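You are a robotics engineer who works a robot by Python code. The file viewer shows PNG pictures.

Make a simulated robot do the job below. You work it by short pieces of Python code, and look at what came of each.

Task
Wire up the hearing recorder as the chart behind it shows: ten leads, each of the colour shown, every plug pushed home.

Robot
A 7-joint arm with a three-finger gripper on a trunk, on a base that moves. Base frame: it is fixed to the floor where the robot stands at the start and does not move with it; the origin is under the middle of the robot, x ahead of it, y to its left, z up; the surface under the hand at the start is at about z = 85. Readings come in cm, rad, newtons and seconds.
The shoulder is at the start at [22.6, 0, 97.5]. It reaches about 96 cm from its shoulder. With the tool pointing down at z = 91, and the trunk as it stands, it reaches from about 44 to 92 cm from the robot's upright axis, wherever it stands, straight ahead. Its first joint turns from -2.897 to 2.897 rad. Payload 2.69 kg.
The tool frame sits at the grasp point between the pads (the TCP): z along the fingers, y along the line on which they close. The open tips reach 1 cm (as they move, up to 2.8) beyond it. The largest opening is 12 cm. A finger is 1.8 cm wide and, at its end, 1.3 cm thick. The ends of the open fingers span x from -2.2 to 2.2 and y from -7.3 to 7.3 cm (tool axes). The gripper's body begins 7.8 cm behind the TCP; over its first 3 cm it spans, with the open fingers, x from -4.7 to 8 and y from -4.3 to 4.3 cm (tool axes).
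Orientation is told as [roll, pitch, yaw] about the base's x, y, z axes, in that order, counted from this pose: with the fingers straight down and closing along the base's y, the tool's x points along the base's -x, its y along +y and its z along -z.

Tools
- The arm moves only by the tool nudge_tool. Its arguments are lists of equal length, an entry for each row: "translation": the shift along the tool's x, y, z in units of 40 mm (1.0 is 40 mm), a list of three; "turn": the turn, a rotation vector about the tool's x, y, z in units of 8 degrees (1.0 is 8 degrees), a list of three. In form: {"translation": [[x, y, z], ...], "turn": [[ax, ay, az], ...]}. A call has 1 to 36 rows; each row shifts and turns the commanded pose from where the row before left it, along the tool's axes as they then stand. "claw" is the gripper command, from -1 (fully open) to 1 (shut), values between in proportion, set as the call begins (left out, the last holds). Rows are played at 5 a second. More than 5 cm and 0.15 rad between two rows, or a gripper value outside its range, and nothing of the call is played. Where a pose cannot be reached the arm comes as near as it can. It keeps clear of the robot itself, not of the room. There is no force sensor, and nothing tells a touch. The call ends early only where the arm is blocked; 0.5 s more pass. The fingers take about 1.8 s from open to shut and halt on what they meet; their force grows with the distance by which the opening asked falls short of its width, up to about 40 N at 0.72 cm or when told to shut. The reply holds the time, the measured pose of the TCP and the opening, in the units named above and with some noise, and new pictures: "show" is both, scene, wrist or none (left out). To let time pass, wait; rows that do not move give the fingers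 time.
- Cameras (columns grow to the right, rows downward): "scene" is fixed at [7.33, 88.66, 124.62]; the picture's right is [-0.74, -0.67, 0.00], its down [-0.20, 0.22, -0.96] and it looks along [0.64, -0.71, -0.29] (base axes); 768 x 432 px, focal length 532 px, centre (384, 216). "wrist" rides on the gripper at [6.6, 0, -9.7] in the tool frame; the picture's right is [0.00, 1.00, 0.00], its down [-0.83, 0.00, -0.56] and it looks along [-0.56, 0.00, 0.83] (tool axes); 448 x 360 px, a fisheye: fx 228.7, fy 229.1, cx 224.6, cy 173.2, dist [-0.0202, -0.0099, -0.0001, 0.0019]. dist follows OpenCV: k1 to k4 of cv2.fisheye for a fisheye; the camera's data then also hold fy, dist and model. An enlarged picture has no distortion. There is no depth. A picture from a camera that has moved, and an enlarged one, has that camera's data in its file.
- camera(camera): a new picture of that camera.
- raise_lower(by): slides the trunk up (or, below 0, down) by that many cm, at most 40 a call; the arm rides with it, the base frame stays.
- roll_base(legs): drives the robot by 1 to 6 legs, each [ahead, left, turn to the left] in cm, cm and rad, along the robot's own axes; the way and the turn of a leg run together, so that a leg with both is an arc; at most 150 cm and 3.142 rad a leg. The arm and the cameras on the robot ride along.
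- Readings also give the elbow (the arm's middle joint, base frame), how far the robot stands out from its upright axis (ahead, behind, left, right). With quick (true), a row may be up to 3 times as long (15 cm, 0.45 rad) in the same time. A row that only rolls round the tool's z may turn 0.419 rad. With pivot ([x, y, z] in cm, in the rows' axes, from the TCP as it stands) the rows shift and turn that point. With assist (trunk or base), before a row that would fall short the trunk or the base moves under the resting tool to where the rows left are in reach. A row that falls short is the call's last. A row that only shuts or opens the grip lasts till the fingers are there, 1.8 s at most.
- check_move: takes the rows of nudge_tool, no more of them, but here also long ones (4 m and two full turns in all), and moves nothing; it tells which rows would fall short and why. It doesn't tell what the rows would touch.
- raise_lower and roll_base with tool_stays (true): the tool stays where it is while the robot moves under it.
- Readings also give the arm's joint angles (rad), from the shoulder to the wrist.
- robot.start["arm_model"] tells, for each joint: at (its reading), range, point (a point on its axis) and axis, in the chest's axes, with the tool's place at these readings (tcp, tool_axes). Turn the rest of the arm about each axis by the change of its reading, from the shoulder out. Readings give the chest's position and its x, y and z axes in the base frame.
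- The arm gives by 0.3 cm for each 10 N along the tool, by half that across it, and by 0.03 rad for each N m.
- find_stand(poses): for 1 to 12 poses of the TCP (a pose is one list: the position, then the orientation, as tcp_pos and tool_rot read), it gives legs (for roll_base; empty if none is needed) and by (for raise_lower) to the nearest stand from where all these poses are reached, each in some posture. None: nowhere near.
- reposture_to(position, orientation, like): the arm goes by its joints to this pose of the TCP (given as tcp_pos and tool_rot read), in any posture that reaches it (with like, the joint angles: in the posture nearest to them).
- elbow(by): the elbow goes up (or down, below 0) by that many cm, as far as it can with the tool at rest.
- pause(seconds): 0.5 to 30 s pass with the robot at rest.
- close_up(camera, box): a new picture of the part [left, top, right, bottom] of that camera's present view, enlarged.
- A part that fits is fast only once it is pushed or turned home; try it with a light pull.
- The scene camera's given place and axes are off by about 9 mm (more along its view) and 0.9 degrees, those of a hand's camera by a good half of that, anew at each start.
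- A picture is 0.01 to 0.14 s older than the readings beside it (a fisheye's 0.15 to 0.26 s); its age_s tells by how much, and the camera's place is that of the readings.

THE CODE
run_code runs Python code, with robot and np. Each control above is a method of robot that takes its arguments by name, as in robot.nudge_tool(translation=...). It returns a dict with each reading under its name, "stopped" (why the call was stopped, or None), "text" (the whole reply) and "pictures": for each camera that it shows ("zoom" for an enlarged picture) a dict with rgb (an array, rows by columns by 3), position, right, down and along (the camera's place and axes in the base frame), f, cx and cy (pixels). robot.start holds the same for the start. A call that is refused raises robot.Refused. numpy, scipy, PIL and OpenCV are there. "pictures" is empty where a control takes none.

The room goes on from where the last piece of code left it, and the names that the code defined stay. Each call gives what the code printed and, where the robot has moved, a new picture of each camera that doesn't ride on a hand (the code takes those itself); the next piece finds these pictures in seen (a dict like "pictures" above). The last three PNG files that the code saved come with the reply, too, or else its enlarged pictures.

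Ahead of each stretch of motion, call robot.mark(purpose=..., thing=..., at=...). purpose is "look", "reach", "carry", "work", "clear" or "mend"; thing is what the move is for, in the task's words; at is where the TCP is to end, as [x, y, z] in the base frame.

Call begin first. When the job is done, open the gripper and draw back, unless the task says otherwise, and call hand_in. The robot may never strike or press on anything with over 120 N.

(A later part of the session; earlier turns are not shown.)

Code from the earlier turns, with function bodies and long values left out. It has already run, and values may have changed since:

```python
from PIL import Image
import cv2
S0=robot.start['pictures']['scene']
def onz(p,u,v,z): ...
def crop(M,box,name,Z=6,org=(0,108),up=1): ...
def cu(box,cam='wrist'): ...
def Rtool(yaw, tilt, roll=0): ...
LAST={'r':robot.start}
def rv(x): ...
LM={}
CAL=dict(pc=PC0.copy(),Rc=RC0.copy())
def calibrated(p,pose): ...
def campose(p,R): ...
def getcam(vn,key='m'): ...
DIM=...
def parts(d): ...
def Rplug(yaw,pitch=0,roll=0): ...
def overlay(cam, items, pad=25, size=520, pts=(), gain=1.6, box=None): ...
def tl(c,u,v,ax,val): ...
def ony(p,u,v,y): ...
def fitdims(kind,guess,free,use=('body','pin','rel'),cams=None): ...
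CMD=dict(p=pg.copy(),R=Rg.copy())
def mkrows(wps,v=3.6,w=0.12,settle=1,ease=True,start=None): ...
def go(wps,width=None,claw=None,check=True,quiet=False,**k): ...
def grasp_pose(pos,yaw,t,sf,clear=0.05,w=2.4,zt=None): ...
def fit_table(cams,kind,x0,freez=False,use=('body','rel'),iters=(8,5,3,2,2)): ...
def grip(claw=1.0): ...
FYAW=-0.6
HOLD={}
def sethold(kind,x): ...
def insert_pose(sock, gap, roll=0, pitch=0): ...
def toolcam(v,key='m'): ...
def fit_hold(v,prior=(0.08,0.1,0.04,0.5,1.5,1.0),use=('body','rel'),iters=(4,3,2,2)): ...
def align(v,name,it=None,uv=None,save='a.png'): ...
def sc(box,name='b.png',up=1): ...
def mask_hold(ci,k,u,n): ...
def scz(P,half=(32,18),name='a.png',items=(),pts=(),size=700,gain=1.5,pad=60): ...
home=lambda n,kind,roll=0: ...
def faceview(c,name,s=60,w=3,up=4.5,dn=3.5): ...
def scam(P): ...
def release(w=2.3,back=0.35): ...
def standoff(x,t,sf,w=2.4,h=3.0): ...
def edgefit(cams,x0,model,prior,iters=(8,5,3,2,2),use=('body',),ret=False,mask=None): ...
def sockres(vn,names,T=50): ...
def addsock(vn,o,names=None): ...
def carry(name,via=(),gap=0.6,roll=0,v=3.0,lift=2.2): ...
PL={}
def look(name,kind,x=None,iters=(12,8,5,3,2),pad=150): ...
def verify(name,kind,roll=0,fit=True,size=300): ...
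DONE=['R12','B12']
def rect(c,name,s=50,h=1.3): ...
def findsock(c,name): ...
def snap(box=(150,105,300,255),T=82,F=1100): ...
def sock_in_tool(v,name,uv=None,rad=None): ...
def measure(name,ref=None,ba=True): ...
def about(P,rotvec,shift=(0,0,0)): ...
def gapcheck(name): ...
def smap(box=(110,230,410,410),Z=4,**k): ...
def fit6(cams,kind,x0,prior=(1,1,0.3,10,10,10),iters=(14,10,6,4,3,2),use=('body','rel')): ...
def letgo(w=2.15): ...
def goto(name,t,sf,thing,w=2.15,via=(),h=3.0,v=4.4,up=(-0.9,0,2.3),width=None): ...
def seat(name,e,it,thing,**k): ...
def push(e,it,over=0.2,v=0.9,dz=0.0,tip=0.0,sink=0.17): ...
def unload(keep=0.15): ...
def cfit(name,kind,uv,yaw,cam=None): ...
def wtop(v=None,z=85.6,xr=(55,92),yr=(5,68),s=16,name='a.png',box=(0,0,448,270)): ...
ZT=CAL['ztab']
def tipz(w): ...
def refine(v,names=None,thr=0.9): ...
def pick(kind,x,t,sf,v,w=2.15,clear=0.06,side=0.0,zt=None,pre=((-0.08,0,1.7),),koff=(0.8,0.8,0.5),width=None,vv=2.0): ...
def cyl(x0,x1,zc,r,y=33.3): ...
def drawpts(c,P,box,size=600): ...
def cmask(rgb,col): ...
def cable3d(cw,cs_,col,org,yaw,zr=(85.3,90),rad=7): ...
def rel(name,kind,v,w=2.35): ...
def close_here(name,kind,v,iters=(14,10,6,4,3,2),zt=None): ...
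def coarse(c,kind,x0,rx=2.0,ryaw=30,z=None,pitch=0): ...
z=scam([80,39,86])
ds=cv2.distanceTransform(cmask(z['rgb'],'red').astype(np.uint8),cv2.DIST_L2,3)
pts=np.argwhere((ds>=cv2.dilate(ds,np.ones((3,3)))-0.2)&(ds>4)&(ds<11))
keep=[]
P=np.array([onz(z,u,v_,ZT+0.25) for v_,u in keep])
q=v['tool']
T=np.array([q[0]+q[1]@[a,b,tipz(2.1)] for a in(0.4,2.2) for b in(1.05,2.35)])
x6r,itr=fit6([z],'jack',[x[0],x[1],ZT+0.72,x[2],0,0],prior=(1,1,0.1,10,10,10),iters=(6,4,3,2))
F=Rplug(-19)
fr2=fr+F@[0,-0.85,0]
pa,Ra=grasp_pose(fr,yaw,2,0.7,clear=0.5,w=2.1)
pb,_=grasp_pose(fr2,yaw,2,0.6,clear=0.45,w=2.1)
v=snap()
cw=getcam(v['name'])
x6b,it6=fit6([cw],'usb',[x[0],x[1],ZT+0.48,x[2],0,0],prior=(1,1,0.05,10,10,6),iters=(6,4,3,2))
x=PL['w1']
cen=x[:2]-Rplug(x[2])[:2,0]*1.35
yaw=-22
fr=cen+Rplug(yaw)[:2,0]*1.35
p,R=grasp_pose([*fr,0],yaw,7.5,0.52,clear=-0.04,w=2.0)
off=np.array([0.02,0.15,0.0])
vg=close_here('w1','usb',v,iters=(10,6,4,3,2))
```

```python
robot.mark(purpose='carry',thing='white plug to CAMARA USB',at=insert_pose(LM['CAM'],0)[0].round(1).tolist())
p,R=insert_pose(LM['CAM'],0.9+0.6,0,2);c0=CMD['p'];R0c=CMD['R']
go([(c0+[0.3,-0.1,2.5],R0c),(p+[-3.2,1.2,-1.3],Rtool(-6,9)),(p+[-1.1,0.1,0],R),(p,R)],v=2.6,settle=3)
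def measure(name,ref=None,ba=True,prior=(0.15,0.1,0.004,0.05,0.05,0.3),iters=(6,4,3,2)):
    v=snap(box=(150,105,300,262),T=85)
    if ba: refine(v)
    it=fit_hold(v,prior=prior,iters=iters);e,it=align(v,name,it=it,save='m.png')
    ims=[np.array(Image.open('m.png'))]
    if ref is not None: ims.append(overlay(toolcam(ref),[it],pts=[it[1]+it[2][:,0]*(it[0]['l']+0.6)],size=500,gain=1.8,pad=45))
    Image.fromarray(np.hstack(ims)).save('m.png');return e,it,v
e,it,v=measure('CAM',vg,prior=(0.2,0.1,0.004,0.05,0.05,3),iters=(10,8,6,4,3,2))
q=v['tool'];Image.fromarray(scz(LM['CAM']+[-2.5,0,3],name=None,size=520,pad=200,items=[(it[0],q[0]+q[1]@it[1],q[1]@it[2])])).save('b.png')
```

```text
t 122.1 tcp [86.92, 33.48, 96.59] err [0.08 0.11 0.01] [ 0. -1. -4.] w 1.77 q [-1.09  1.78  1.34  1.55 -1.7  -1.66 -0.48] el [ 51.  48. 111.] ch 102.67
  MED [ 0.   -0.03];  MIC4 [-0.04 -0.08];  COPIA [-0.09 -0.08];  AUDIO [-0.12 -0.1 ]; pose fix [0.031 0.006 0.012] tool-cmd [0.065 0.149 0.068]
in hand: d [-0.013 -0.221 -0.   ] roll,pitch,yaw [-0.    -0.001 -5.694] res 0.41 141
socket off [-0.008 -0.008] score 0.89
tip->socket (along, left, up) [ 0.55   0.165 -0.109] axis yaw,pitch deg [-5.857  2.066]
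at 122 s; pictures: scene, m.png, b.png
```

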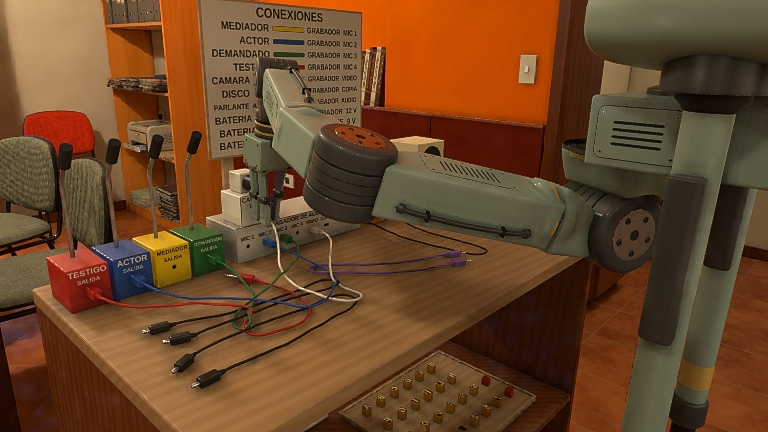

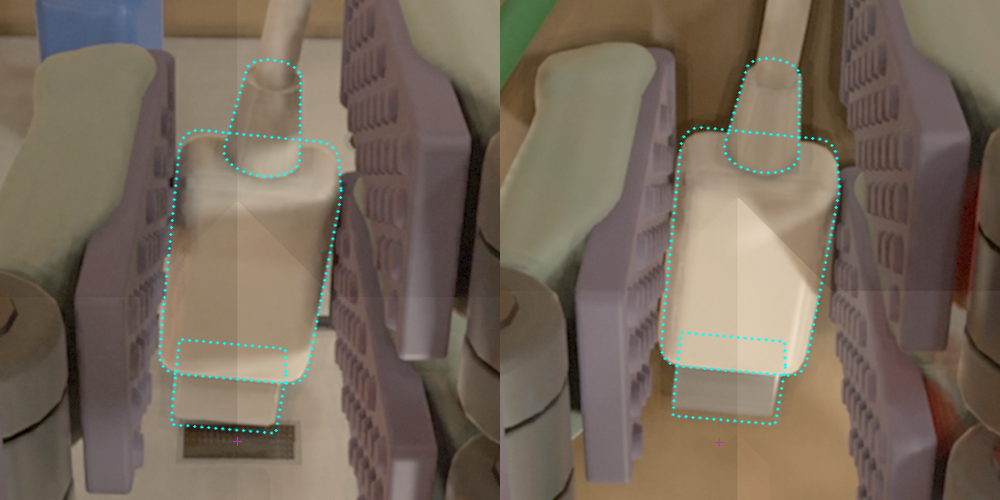

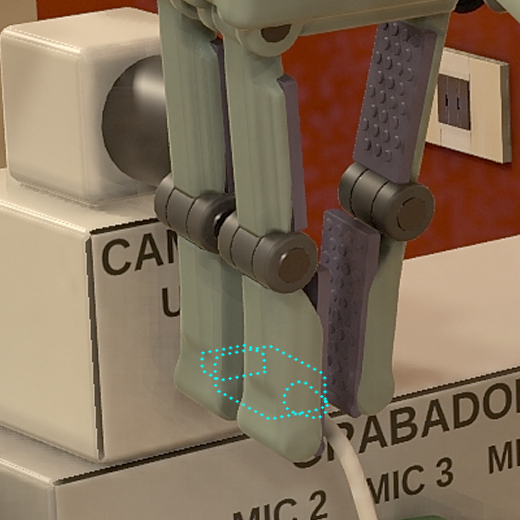

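```python
HOLD['pos'],HOLD['R']=it[1],it[2]
tipw=CMD['p']+CMD['R']@(it[1]+it[2][:,0]*0.85)
go([about(tipw,[0,0,np.radians(5.8)],Rplug(FYAW)@[0.0,e[1],-0.05])],v=0.3,w=0.04,settle=3)
def fit_hold2(v,prior=(0.15,0.1,0.02,0.5,3,3),iters=(6,4,3,2,2)):
    c=toolcam(v);d=DIM[HOLD['kind']];G=np.array([-2.2,0,0.2])
    def model(x):
        R=HOLD['R']@Rplug(x[5],x[4],x[3]);return d,HOLD['pos']+HOLD['R']@(G+x[:3])-R@G,R
    x,e,n=edgefit([c],np.zeros(6),model,np.array(prior),use=('body','rel'),ret=True,iters=iters)
    print('in hand6: d',x[:3],'roll,pitch,yaw',x[3:],'res',round(e,2),n);return model(x)
DIM['usb']['l']=0.85
v=snap(box=(150,105,300,262),T=85);refine(v)
it_a=fit_hold(v,prior=(0.2,0.1,0.004,0.05,0.05,3));ea,_=align(v,'CAM',it=it_a,save='m.png')
it=fit_hold2(v);e,it=align(v,'CAM',it=it,save='m2.png')
Image.fromarray(np.hstack([np.array(Image.open('m.png')),np.array(Image.open('m2.png'))])).save('m.png')
```

```text
t 123.8 tcp [86.93, 33.33, 96.45] err [ 0.1   0.2  -0.08] [ 0. -2. -2.] w 1.77 q [-1.09  1.78  1.35  1.56 -1.69 -1.66 -0.6 ] el [ 51.  47. 111.] ch 102.67
  MED [-0.04 -0.06];  MIC4 [-0.   -0.07];  COPIA [-0.02 -0.08]; pose fix [-0.006  0.007  0.074] tool-cmd [ 0.067  0.162 -0.031]
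in hand: d [-0.    -0.014 -0.   ] roll,pitch,yaw [-0.001 -0.001 -0.291] res 0.35 139
socket off [-0.    -0.024] score 0.85
tip->socket (along, left, up) [0.589 0.001 0.027] axis yaw,pitch deg [-0.296  2.117]
in hand6: d [0.061 0.002 0.002] roll,pitch,yaw [-0.071 -2.089 -0.163] res 0.41 143
socket off [-0.    -0.024] score 0.85
tip->socket (along, left, up) [ 0.533 -0.01   0.134] axis yaw,pitch deg [-0.16   0.029]
at 124 s; pictures: scene, m2.png, m.png
```

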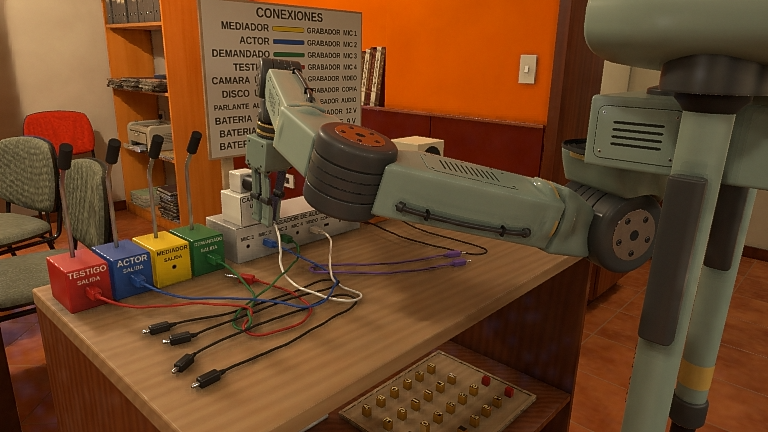

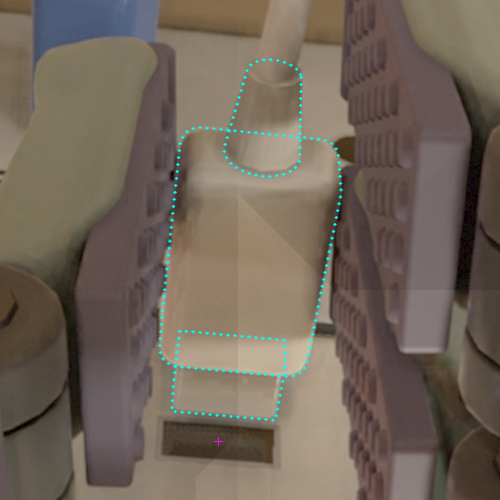

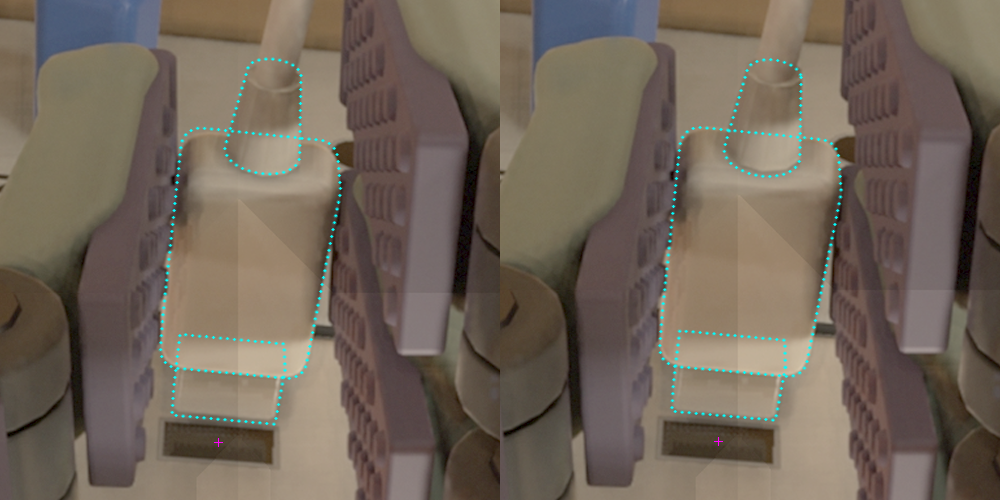

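```python
z6=cu([188,135,263,225]);v6=dict(v);v6['m']=z6
its=[]
for pr in [(0.3,0.1,0.05,1,10,3),(0.3,0.1,0.2,1,10,3)]:
    it_=fit_hold2(v6,prior=pr,iters=(8,6,4,3,2,1.5));its.append(it_)
    S,R_,_=sock_in_tool(v,'CAM');print((Rplug(FYAW).T@R_@(S-it_[1]-it_[2][:,0]*0.85)),np.degrees((R_@it_[2][:,0])[2]))
q=v['tool'];ww=lambda it:(it[0],q[0]+q[1]@it[1],q[1]@it[2])
Image.fromarray(np.hstack([overlay(toolcam(v6),[its[0]],size=600,pad=15),scz(ww(its[0])[1]+[-3,0,0],name=None,size=600,pad=55,items=[ww(its[0])])])).save('a.png')
```

```text
in hand6: d [0.08  0.002 0.01 ] roll,pitch,yaw [-0.221 -3.206 -0.384] res 0.25 130
socket off [-0.    -0.024] score 0.85
[0.519 0.001 0.185] -1.0879298007324014
in hand6: d [ 0.028 -0.01   0.101] roll,pitch,yaw [-0.158 -4.127 -0.238] res 0.31 132
socket off [-0.    -0.024] score 0.85
[0.578 0.005 0.145] -2.0077926900136256
at 124 s; pictures: a.png
```

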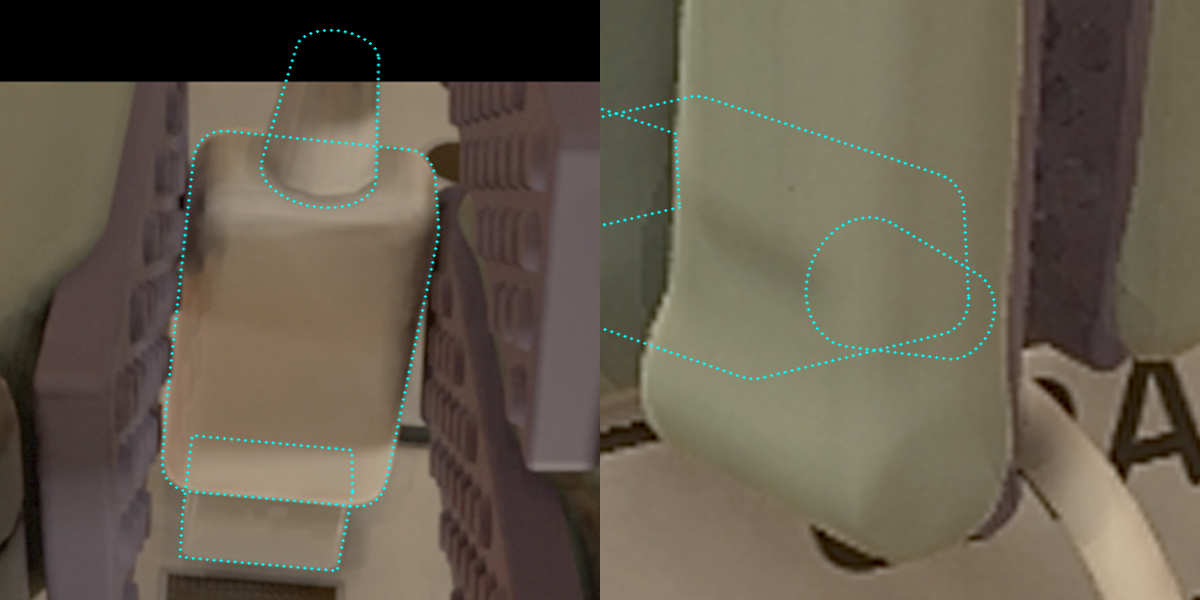

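```python
g,vh=seat('CAM',np.array([0.54,0.0,0.11]),it,'push white plug home in CAMARA USB',over=0.35,tip=0.025,v=0.5)
Image.fromarray(scz(LM['CAM']+[-2,0,3],name=None,size=450,pad=170)).save('b.png')
```

```text
t 125.3 stop None err [-0.43  0.04  0.11] [ 2. 12. -4.] w 1.77
in hand: d [0.079 0.022 0.   ] roll,pitch,yaw [-0.001  0.001  0.178] res 0.69 131
front gap [0.122 0.086 0.033] chest [1.0, -0.0009, 0.0012]
at 125 s; pictures: scene, f.png, b.png
```

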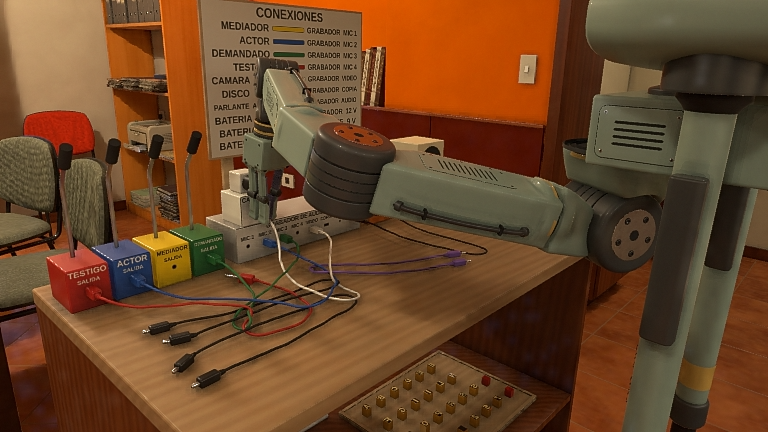

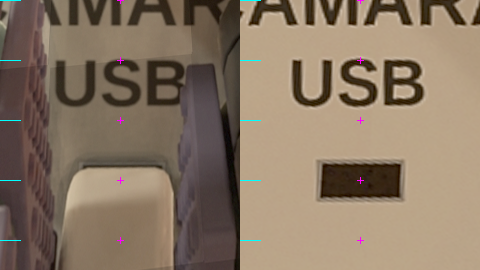

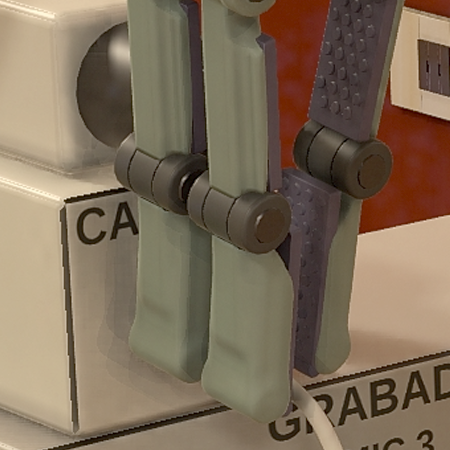

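```python
go([about(LM['CAM'],[0,-0.012,0],Rplug(FYAW)@[0.22,0.03,0])],v=0.12,settle=2,ease=False)
g,vh=gapcheck('CAM')
z=scam([83,42,86]);x=coarse(z,'jack',[84.3,42.3,25],rx=1.5,ryaw=24);x6r,itr=fit6([z],'jack',[x[0],x[1],ZT+0.72,x[2],0,0],prior=(1,1,0.1,10,10,10),iters=(6,4,3,2))
Image.fromarray(overlay(z,[itr],size=480,pad=90)).save('a.png')
```

```text
t 126.2 tcp [88.09, 33.15, 96.59] err [-0.61  0.01  0.13] [-1. 23. -3.] w 1.77 q [-1.06  1.78  1.35  1.52 -1.67 -1.65 -0.58] el [ 52.  47. 111.] ch 102.59
in hand: d [0.077 0.023 0.   ] roll,pitch,yaw [-0.001  0.001  0.181] res 0.72 129
front gap [ 0.152  0.084 -0.01 ] chest [1.0, -0.0009, 0.0017]
plug6 [84.247 42.043 85.805 22.86  -1.38   3.316] res 0.32 132 lowest {'body': np.float64(-0.05), 'pin': np.float64(0.32), 'rel': np.float64(0.34)}
at 126 s; pictures: scene, f.png, a.png
```

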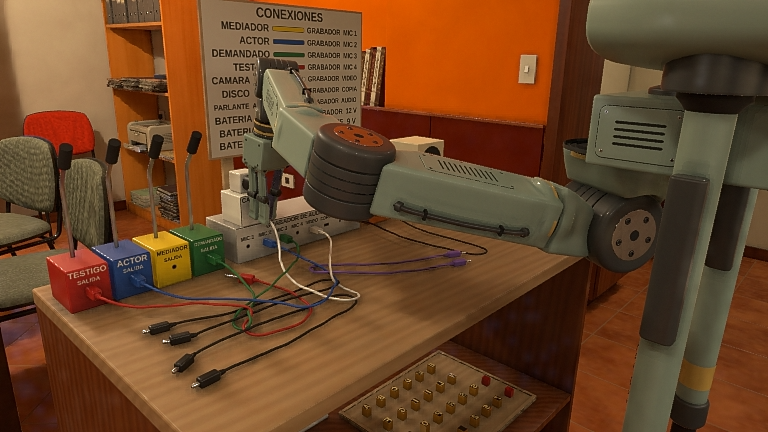

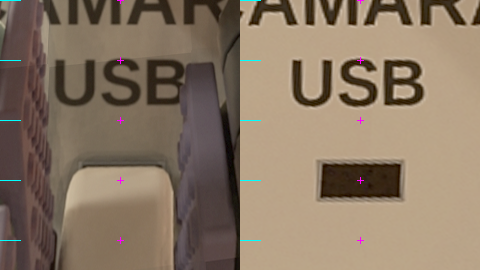

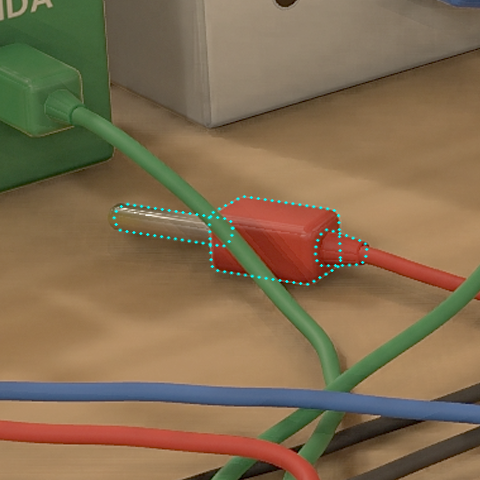

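```python
DONE.append('CAM')
PL['r2'],it=fit_table([z],'jack',x6r[[0,1,3]],iters=(5,3,2))
robot.mark(purpose='clear',thing='white plug in CAMARA USB',at=(CMD['p']+[-2.5,0,1.8]).round(1).tolist())
unload();letgo(2.5)
goto('r2',6,0.45,'red lead, plug for MIC 4',via=[(np.array([83.5,37.5,97.5]),Rtool(12,9))],up=(-1.8,0,1.7),v=3,h=3.4,width=2.15)
def look(name,kind,x=None,iters=(6,4,3,2),pad=200,rx=1.0,ryaw=12,side=True):
    v=snap(box=(140,90,310,255),T=92,F=1000);refine(v);c=getcam(v['name'])
    x0=coarse(c,kind,PL[name] if x is None else x,rx=rx,ryaw=ryaw)
    fit6([c],kind,[x0[0],x0[1],ZT+DIM[kind]['H']/2,x0[2],0,0],prior=(1,1,0.05,10,10,6),iters=iters)
    PL[name],it=fit_table([c],kind,x0,iters=iters);im=overlay(c,[it],size=520,pad=pad)
    if side: im=np.hstack([im,scz(it[1]-it[2][:,0]*1.8+[0,0,0.8],name=None,size=520,pad=190)])
    Image.fromarray(im).save('l.png');return v
v=look('r2','jack')
cable3d(getcam(v['name']),scam([82,42,86]),'green',PL['r2'][:2],PL['r2'][2])
Image.fromarray(verify('CAM','usb')).save('c.png')
```

```text
plug [84.213 42.11  25.603 85.107] res 0.71 138
back 0.53
open t 127.3 w 2.53
t 129.4 tcp [80.93, 40.64, 91.39] err [ 0.11  0.16 -0.05] [ 2. -0. -3.] w 2.11 q [-1.29  1.73  1.41  1.69 -1.67 -1.64 -0.86] el [ 45.  51. 109.] ch 102.79
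  MED [-0.    0.04];  MIC1 [0.02 0.01]; pose fix [-0.016 -0.021 -0.008] tool-cmd [ 0.054  0.115 -0.037]
plug6 [84.325 41.773 85.849 24.996 -8.231 -0.247] res 0.29 148 lowest {'body': np.float64(0.05), 'pin': np.float64(0.04), 'rel': np.float64(0.71)}
plug [84.431 41.824 25.073 85.107] res 0.69 153
green s 6.1 y 5.4 h 0.2 | green s 1.7 y 1.9 h 0.9 | green s 1.1 y 1.6 h 1.2 | green s 0.3 y 1.3 h 1.6 | green s -0.4 y 1.1 h 2.0 | green s -1.2 y 0.9 h 2.4 | green s -2.0 y 0.7 h 2.6 | green s -3.3 y 0.4 h 2.6 | 
CAM depth,z,roll [0.016 0.031 0.902] res 0.58 52
at 129 s; pictures: scene, l.png, c.png
```

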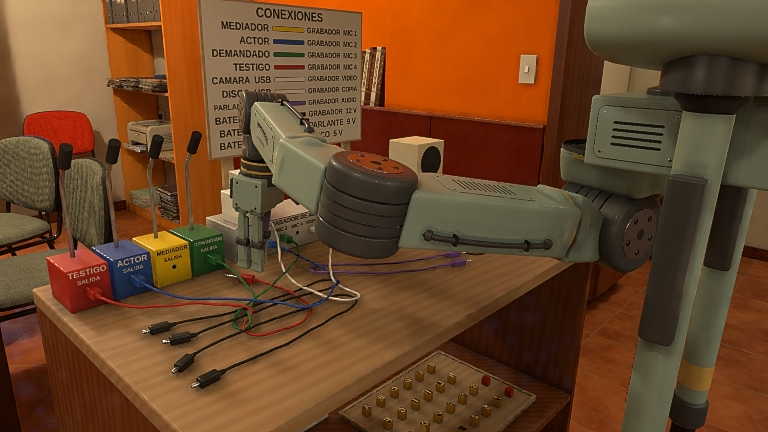

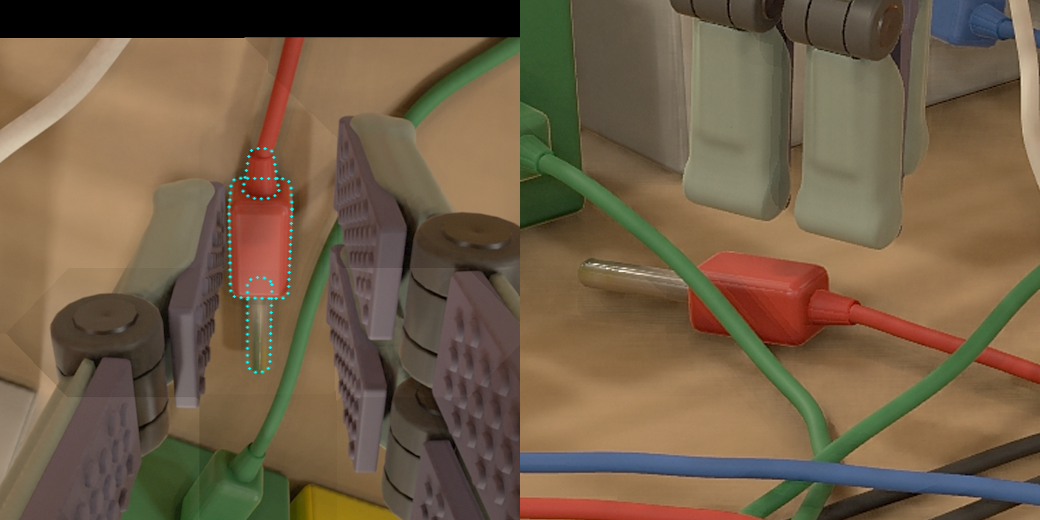

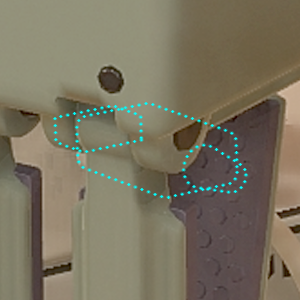

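```python
cw=getcam(v['name']);z=scam([82,42,86])
def fit6j(cams,kind,x0,prior=(1,1,0.1,10,10,6),iters=(6,4,3,2),use=('body','rel')):
    # each camera but the first may be shifted a little
    d=DIM[kind];out=[]
    for c in cams:
        x,it=fit6([c],kind,x0,prior=prior,iters=iters,use=use);out.append((x,it))
    return out
o=fit6j([cw,z],'jack',[84.3,41.85,85.85,25,-7,0],use=('body','rel','pin'))
o2=fit6j([z],'jack',[84.25,42.05,85.83,25,0,0],use=('body','rel','pin'))
Image.fromarray(np.hstack([overlay(cw,[o[0][1]],size=420,pad=15),overlay(z,[o[1][1]],size=420,pad=10),overlay(z,[o2[0][1]],size=420,pad=10)])).save('a.png')
```

```text
plug6 [84.275 41.762 85.889 25.205 -9.732  0.315] res 0.24 193 lowest {'body': np.float64(0.1), 'pin': np.float64(0.01), 'rel': np.float64(0.83)}
plug6 [84.278 42.046 85.803 24.606 -0.437  3.866] res 0.34 191 lowest {'body': np.float64(-0.06), 'pin': np.float64(0.36), 'rel': np.float64(0.3)}
plug6 [84.309 42.026 85.787 24.638 -0.419  3.72 ] res 0.34 190 lowest {'body': np.float64(-0.08), 'pin': np.float64(0.35), 'rel': np.float64(0.28)}
at 129 s; pictures: a.png
```

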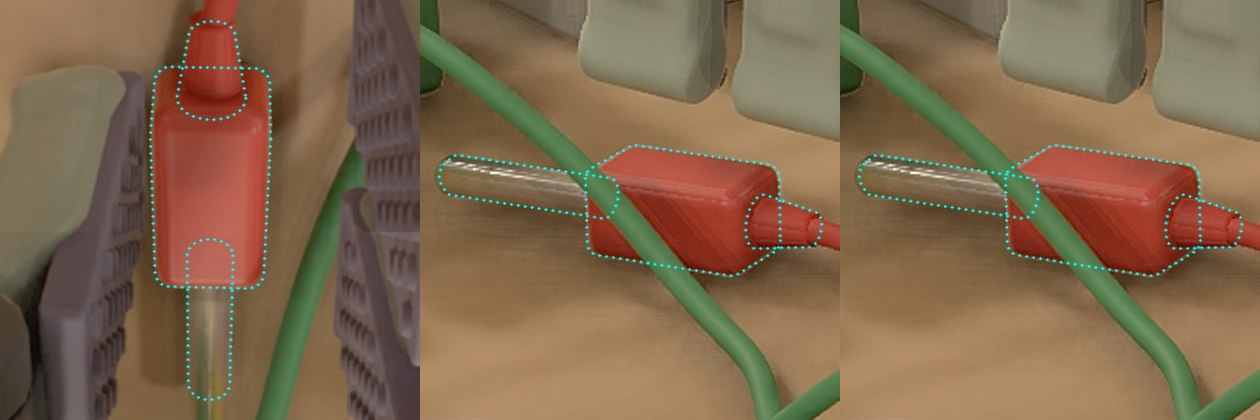

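```python
vg=pick('jack',PL['r2'],6,0.45,v,w=2.11,pre=((1.0,-1.5,2.9),(1.4,-1.8,1.65),(1.3,-0.05,1.6),(0.5,0,0.7)),vv=1.5)
Image.fromarray(np.hstack([np.array(Image.open('g.png')),scz(np.r_[82.5,41.5,86.3],name=None,size=450,pad=170)])).save('g.png')
```

```text
t 131.2 tcp [81.82, 40.71, 88.09] err [0.07 0.21 0.02] [ 1. -1. -1.] w 2.07 q [-1.27  1.7   1.46  1.68 -1.63 -1.6  -0.85] el [ 45.  51. 107.] ch 102.41
grip t 132.2 tcp [81.81, 40.72, 88.09] err [0.06 0.22 0.02] w 1.51 None
in hand: d [-0.009 -0.015 -0.   ] roll,pitch,yaw [ 0.001 -0.001 -0.133] res 0.41 150
grasp pose - plan [-0.022  0.111  0.098]
at 132 s; pictures: scene, g.png
```

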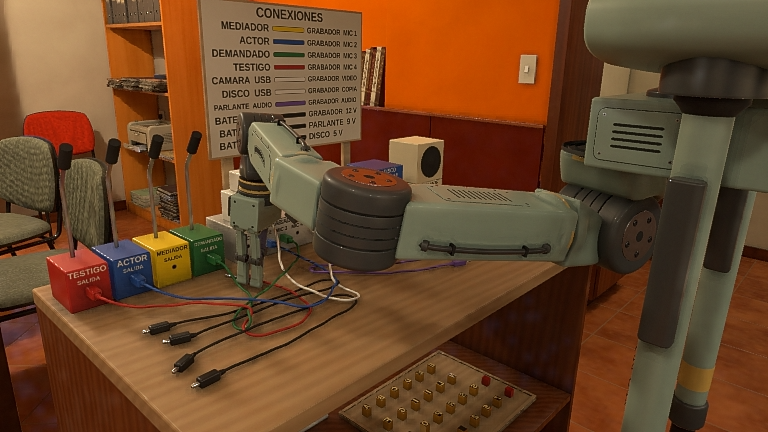

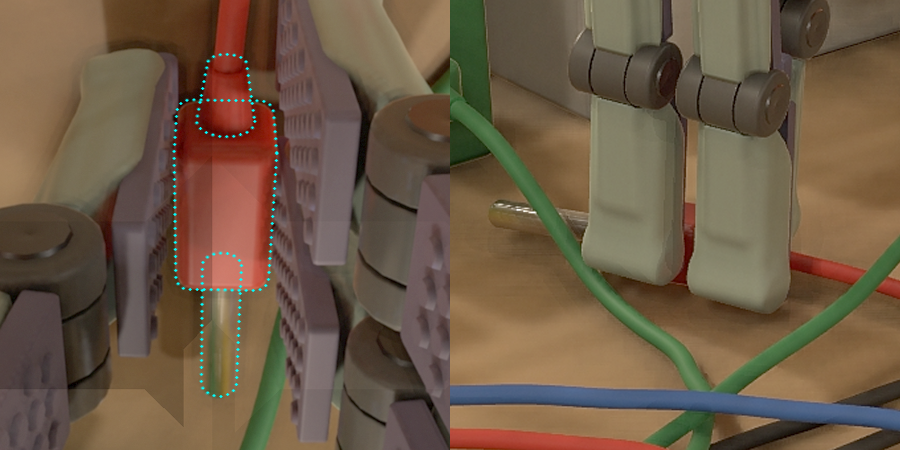

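```python
robot.mark(purpose='carry',thing='red plug to MIC 4',at=insert_pose(LM['MIC4'],0)[0].round(1).tolist())
p,R=insert_pose(LM['MIC4'],3.8);c0=CMD['p'];R0c=CMD['R']
go([(c0+[-0.8,-1.2,1.6],R0c),(np.array([77.8,38.5,95.5]),Rtool(10,6)),(np.array([77.5,31,96.8]),Rtool(-8,6)),(np.array([80.5,24.3,94]),Rtool(-4,6)),(p+[-1.0,0,0.5],R),(p,R)],v=3.0,settle=3)
e,it,v=measure('MIC4',vg)
```

```text
t 135.5 tcp [84.73, 23.28, 90.33] err [ 0.02 -0.11 -0.05] [-3.  4.  4.] w 1.51 q [-0.99  1.74  1.44  1.72 -1.7  -1.6  -0.75] el [ 54.  46. 109.] ch 102.57
  MIC1 [-0.08  0.15];  MIC4 [-0.06  0.14];  COPIA [-0.04  0.15];  AUDIO [-0.05  0.14]; pose fix [-0.02   0.054 -0.121] tool-cmd [ 0.042  0.075 -0.056]
in hand: d [-0.014  0.009 -0.   ] roll,pitch,yaw [ 0.001  0.    -0.107] res 0.56 143
socket off [-0.014 -0.003] score 0.94
tip->socket (along, left, up) [ 0.88  -0.11   0.078] axis yaw,pitch deg [ 0.134 -0.227]
at 136 s; pictures: scene, m.png
```

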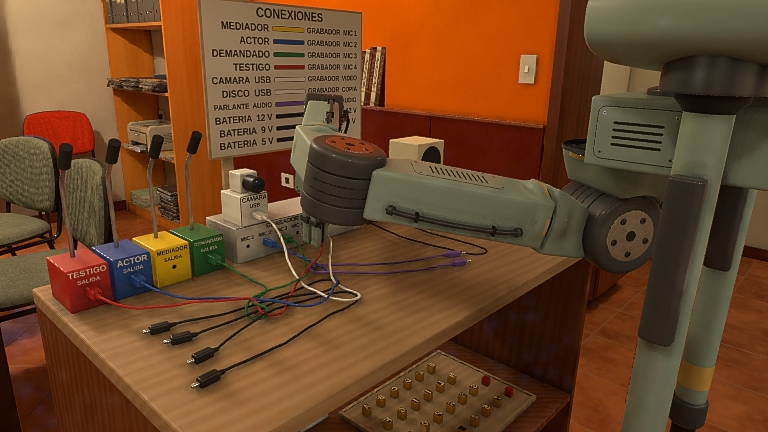

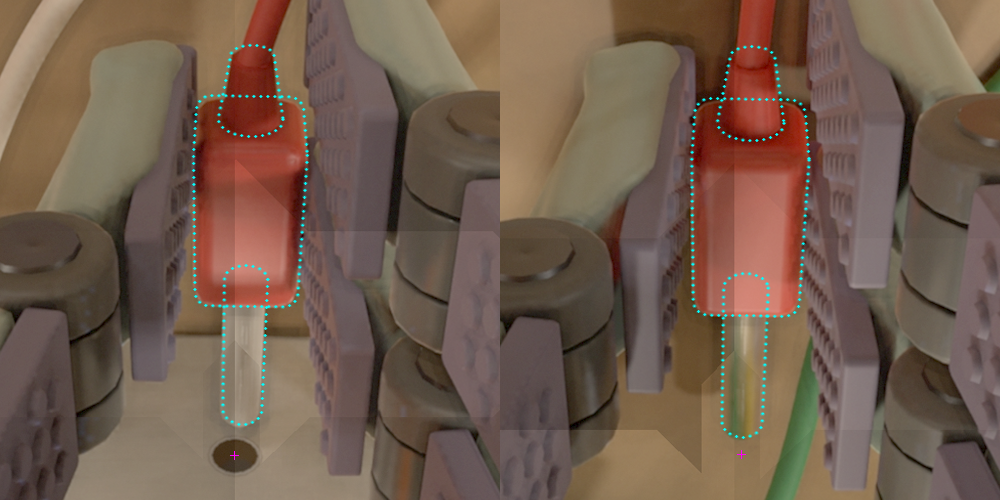

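```python
g,vh=seat('MIC4',e,it,'push red plug home in MIC 4',over=0.6,tip=0.012,dz=-0.02)
Image.fromarray(verify('CAM','usb')).save('c.png')
M=smap((130,230,400,404),Z=6);crop(M,(135,235,385,400),'b.png',Z=6,org=(130,230))
```

```text
t 137.4 stop None err [-0.73  0.07  0.26] [-1. 23.  6.] w 1.51
in hand: d [ 0.004 -0.01  -0.   ] roll,pitch,yaw [ 0.001 -0.    -0.171] res 0.71 146
front gap [ 0.233  0.025 -0.137] chest [1.0, -0.0008, 0.0018]
CAM depth,z,roll [ 0.024 -0.084  0.409] res 0.58 95
at 137 s; pictures: scene, f.png, c.png, b.png
```

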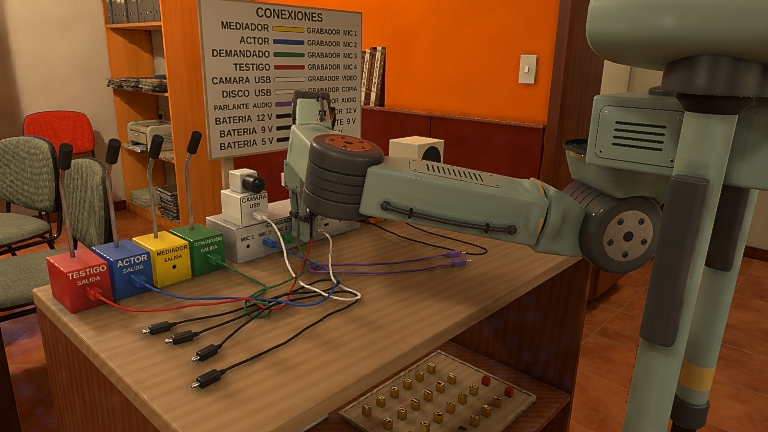

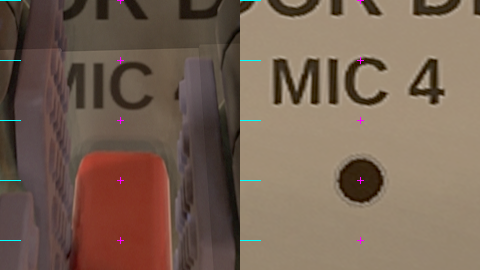

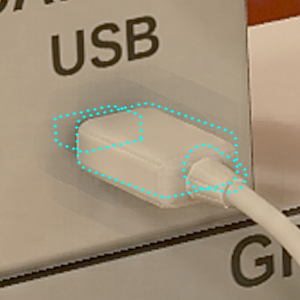

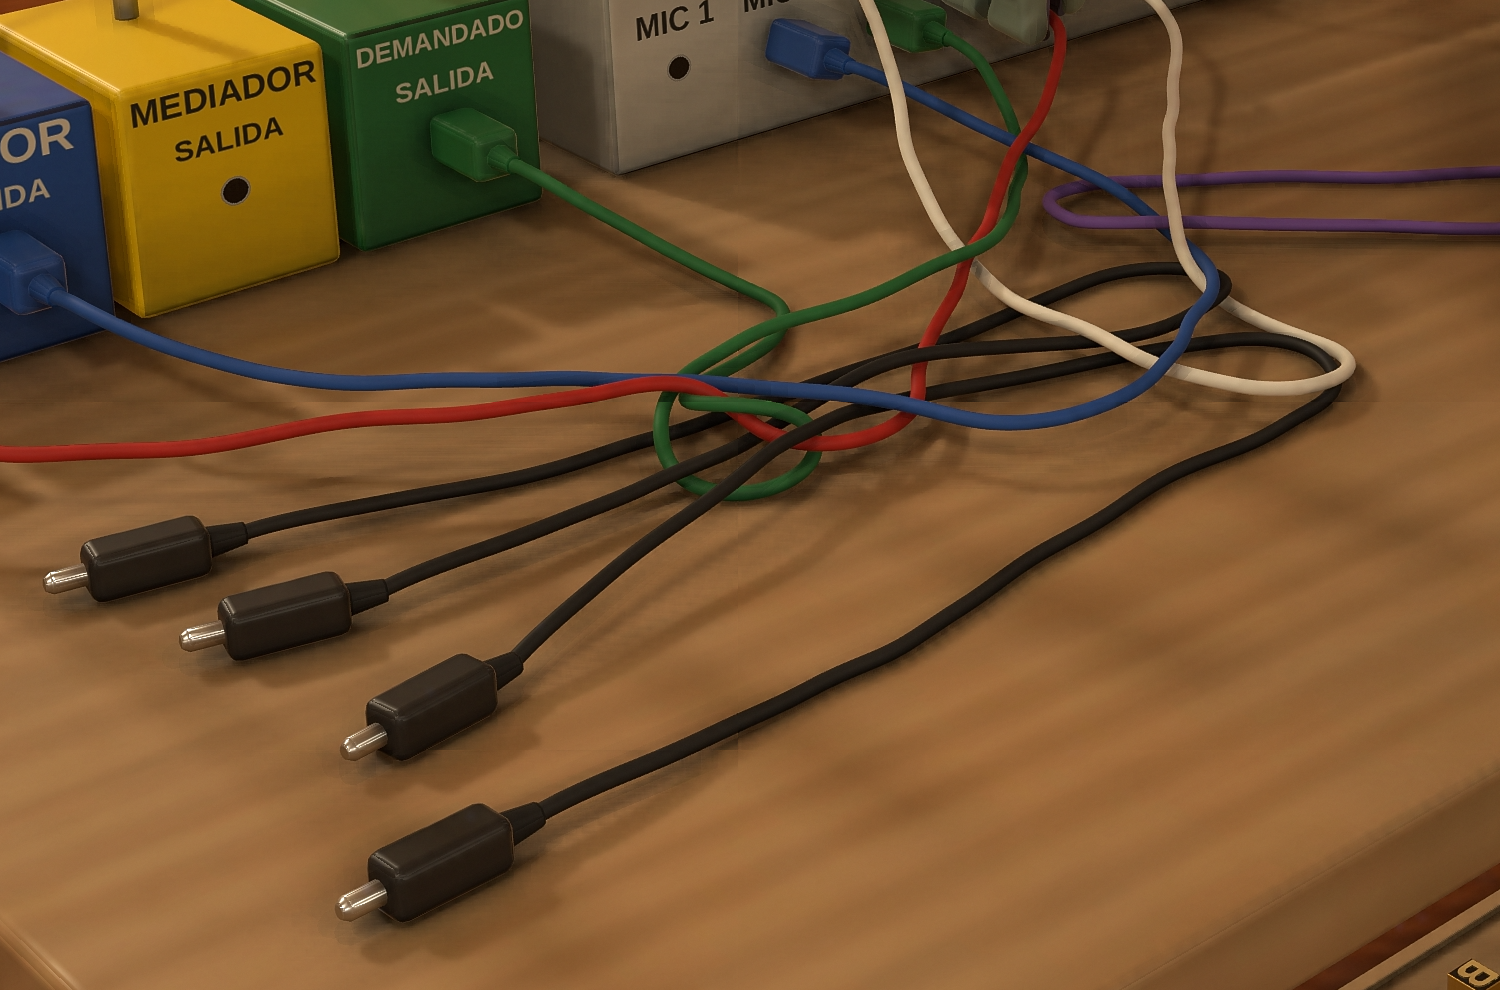

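```python
DONE.append('MIC4')
def sfit(name,kind,uv,yaw,cam=None,rx=1.5,ryaw=24):
    P=onz(calibrated(S0,CAL['scene']),*uv,ZT+DIM[kind]['H']/2);z=cam or scam(P);P=P+Rplug(yaw)[:,0]*1.35
    x=coarse(z,kind,[P[0],P[1],yaw],rx=rx,ryaw=ryaw)
    fit6([z],kind,[x[0],x[1],ZT+DIM[kind]['H']/2,x[2],0,0],prior=(1,1,0.1,10,10,10),iters=(5,3,2))
    PL[name],it=fit_table([z],kind,x,iters=(5,3,2));return overlay(z,[it],size=260,pad=20)
Image.fromarray(np.hstack([sfit('k4','black',(209,378),90),sfit('k3','black',(207,353),95),sfit('k2','black',(182,338),85),sfit('k1','black',(159,328),80)])).save('b.png')
robot.mark(purpose='clear',thing='red plug in MIC 4',at=(CMD['p']+[-2,0,2.5]).round(1).tolist())
unload();letgo(2.1)
goto('k4',6,0.4,'black lead, plug for BATERIA 9 V',via=[(np.array([79,26,97]),Rtool(12,6)),(np.array([67,45,96.5]),Rtool(60,6))],w=2.1)
v=look('k4','black',side=False)
```

```text
plug6 [60.83  63.156 85.735 91.659 -0.323 -1.71 ] res 0.2 149 lowest {'body': np.float64(0.02), 'pin': np.float64(0.35), 'rel': np.float64(0.24)}
plug [60.871 63.131 92.073 85.107] res 0.28 148
plug6 [66.119 60.191 85.732 97.85  -0.184 -1.158] res 0.26 138 lowest {'body': np.float64(0.02), 'pin': np.float64(0.35), 'rel': np.float64(0.23)}
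plug [66.161 60.166 98.022 85.107] res 0.26 139
plug6 [72.604 60.467 85.726 75.944  0.251 -3.674] res 0.18 156 lowest {'body': np.float64(-0.02), 'pin': np.float64(0.35), 'rel': np.float64(0.21)}
plug [72.636 60.454 75.476 85.107] res 0.36 156
plug6 [77.393 61.435 85.724 78.976  0.49  -3.767] res 0.14 160 lowest {'body': np.float64(-0.03), 'pin': np.float64(0.35), 'rel': np.float64(0.19)}
plug [77.424 61.428 78.004 85.107] res 0.4 160
back 0.62
open t 138.9 w 2.07
t 143.0 tcp [60.97, 59.63, 91.1] err [-0.03  0.11  0.06] [-2. -0.  3.] w 2.07 q [-1.84  1.76  1.42  1.79 -1.68 -1.68 -1.58] el [ 25.  53. 110.] ch 102.85
plug6 [60.828 62.911 85.729 92.525 -5.753  0.655] res 0.33 139 lowest {'body': np.float64(0.04), 'pin': np.float64(0.27), 'rel': np.float64(0.49)}
plug [60.823 62.987 92.489 85.107] res 0.45 142
at 143 s; pictures: scene, b.png, l.png
```

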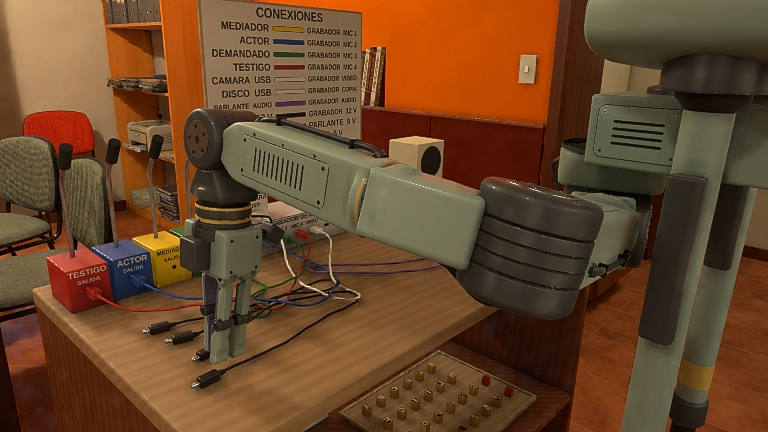

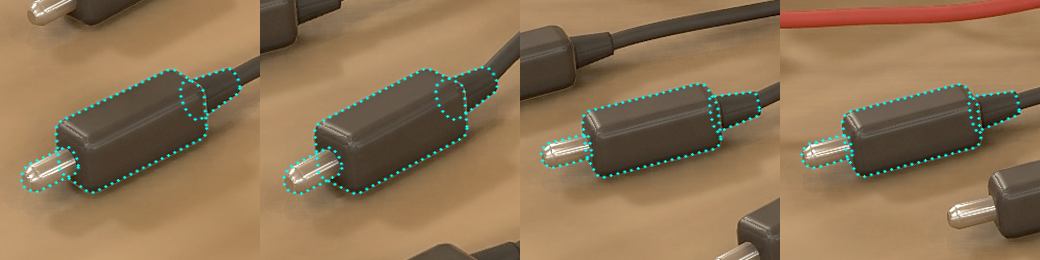

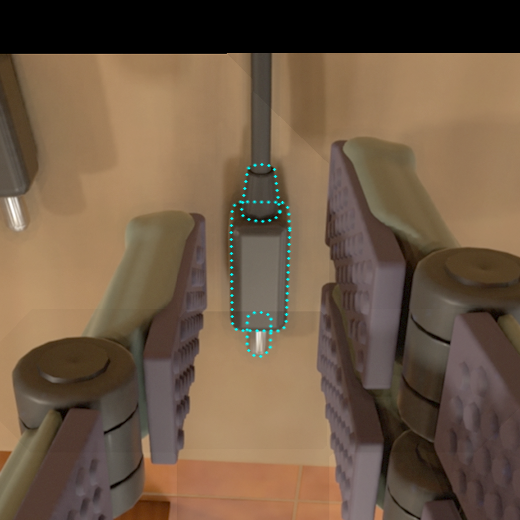

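```python
vg=pick('black',PL['k4'],6,0.4,v,w=2.07)
robot.mark(purpose='carry',thing='black lead out of the tangle, to BATERIA 9 V',at=insert_pose(LM['B9'],0)[0].round(1).tolist())
c0=CMD['p'];R0c=CMD['R']
go([(c0+[-0.5,-0.5,4],R0c),(np.array([56.5,48,99]),Rtool(65,6)),(np.array([57.5,28,102]),Rtool(20,6)),(np.array([59.5,8,102.5]),Rtool(-10,6,-5)),(np.array([60,-12,104]),Rtool(-25,6,-12))],v=4.2,settle=0)
z=sc([130,230,450,410],'b.png',up=1.5)
```

```text
t 144.1 tcp [60.99, 60.17, 88.02] err [-0.06  0.11  0.02] [-2. -0. -4.] w 2.07 q [-1.85  1.73  1.47  1.8  -1.64 -1.63 -1.57] el [ 25.  53. 109.] ch 102.72
grip t 145.1 tcp [60.99, 60.16, 88.03] err [-0.06  0.1   0.03] w 1.33 None
in hand: d [-0.039 -0.018  0.   ] roll,pitch,yaw [ 0.    -0.    -0.035] res 0.51 124
grasp pose - plan [-0.002  0.022  0.002]
t 150.2 tcp [59.99, -11.97, 104.13] err [-0.01  0.03  0.13] [1. 3. 0.] w 1.33 q [-0.39  1.92  1.1   2.01 -2.05 -1.59 -1.34] el [ 64.  28. 116.] ch 102.89
at 150 s; pictures: scene, g.png, b.png
```

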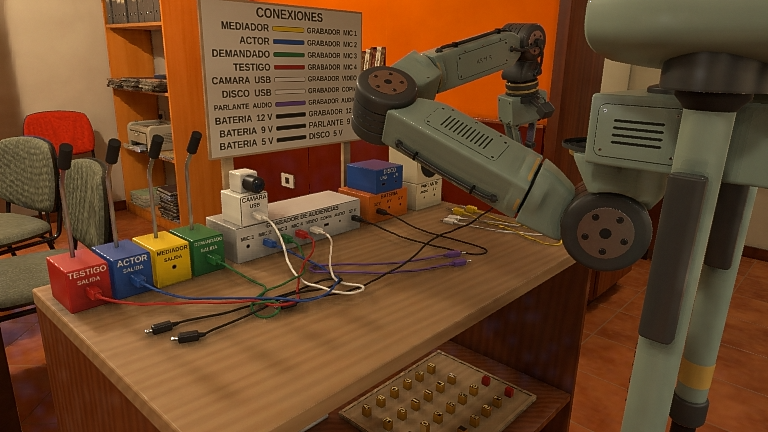

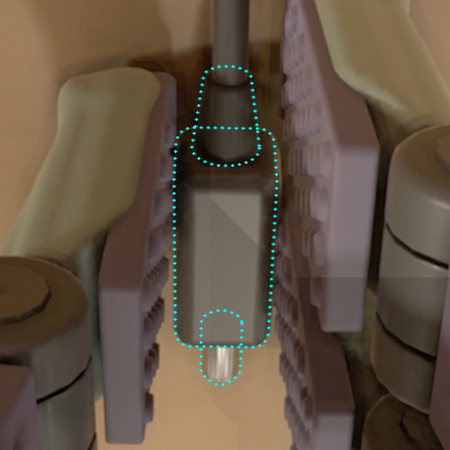

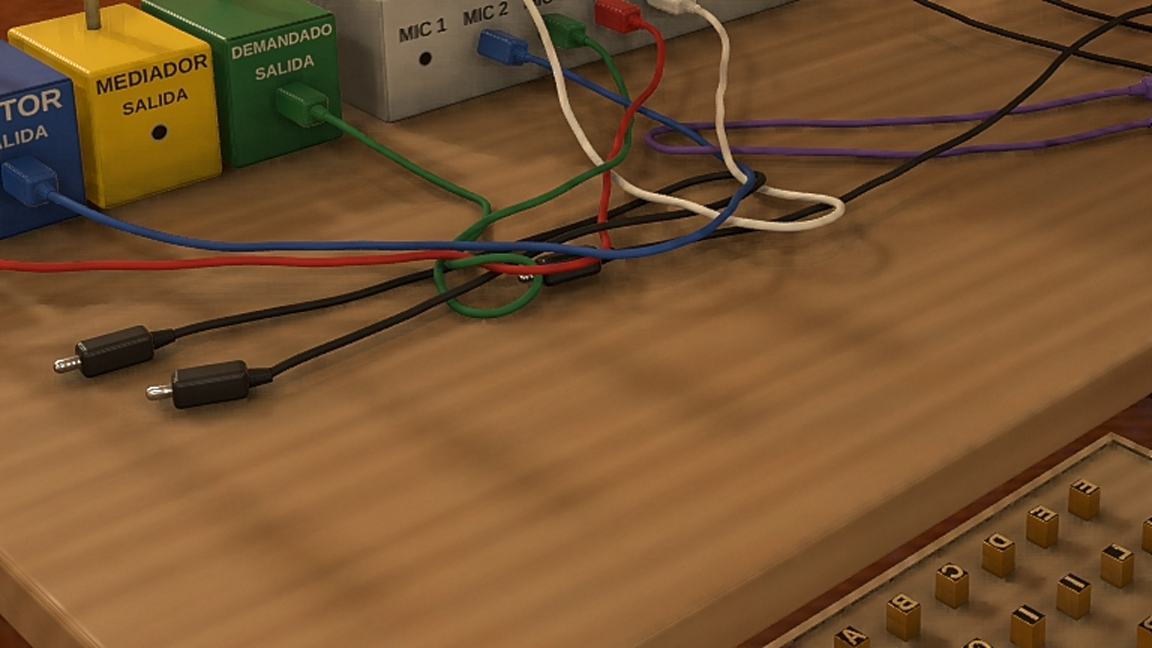

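```python
Image.fromarray(np.hstack([verify('B12','black'),verify('R12','black'),verify('MIC4','jack'),verify('VIDEO','usb')])).save('c.png')
go([(np.array([57,-24,106]),Rtool(-25,6,-20))],v=2.2,settle=0)
z=sc([230,230,450,354],'b.png',up=1.3)
```

```text
B12 depth,z,roll [-0.02  -0.045 -2.733] res 0.57 122
R12 depth,z,roll [-0.013  0.025 -2.107] res 0.24 118
MIC4 depth,z,roll [-0.003 -0.017  3.045] res 0.63 130
VIDEO depth,z,roll [-0.015 -0.018  0.748] res 0.29 118
t 152.4 tcp [57.03, -23.83, 106.11] err [0.03 0.17 0.11] [-0. -5. -3.] w 1.33 q [-0.09  1.9   1.14  1.82 -1.95 -1.52 -1.45] el [ 65.  18. 116.] ch 102.8
at 152 s; pictures: scene, c.png, b.png
```

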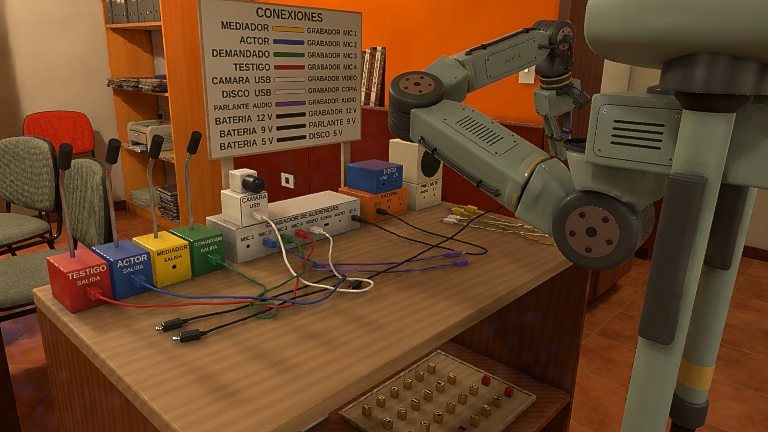

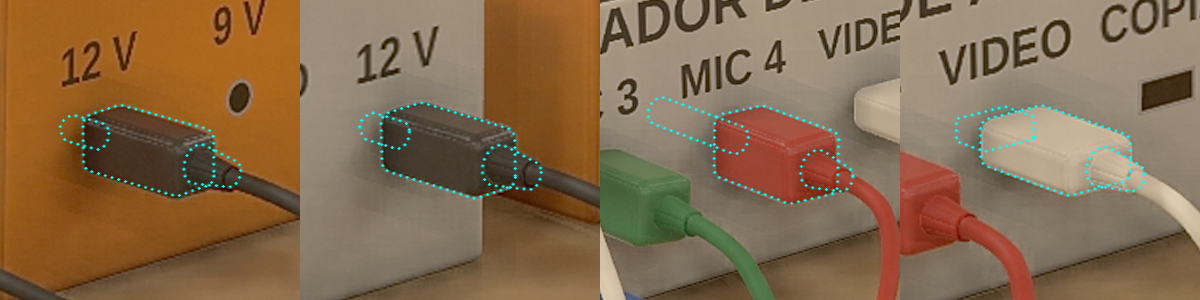

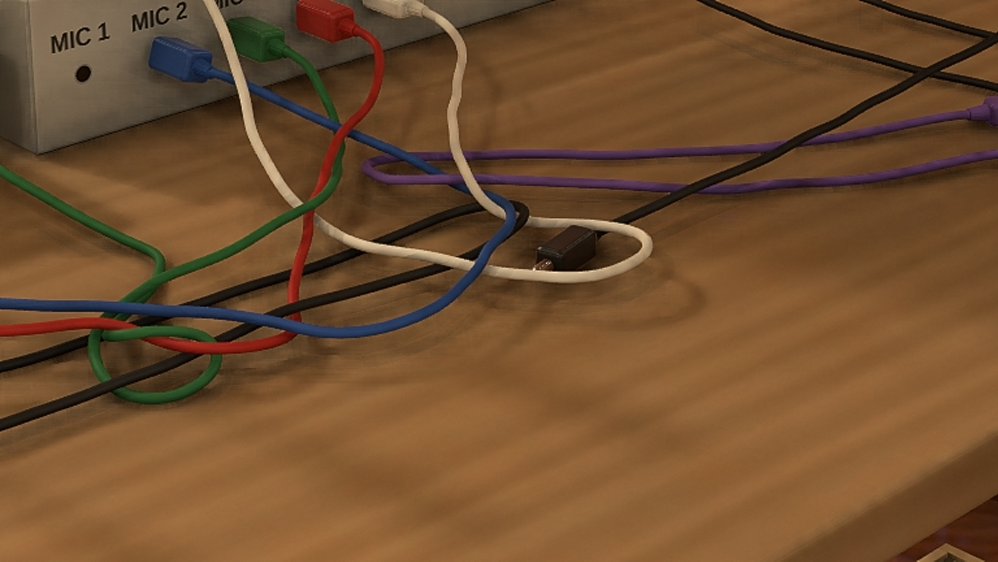

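```python
go([(np.array([44,-30,105]),Rtool(-25,6,-22))],v=2.6,settle=0)
z=sc([290,230,510,354],'b.png',up=1.0)
```

```text
t 154.6 tcp [44.01, -29.86, 105.12] err [0.01 0.14 0.12] [-4.  4. -1.] w 1.33 q [ 0.2   1.89  1.14  1.89 -1.84 -1.49 -1.8 ] el [ 64.   8. 116.] ch 102.54
at 155 s; pictures: scene, b.png
```

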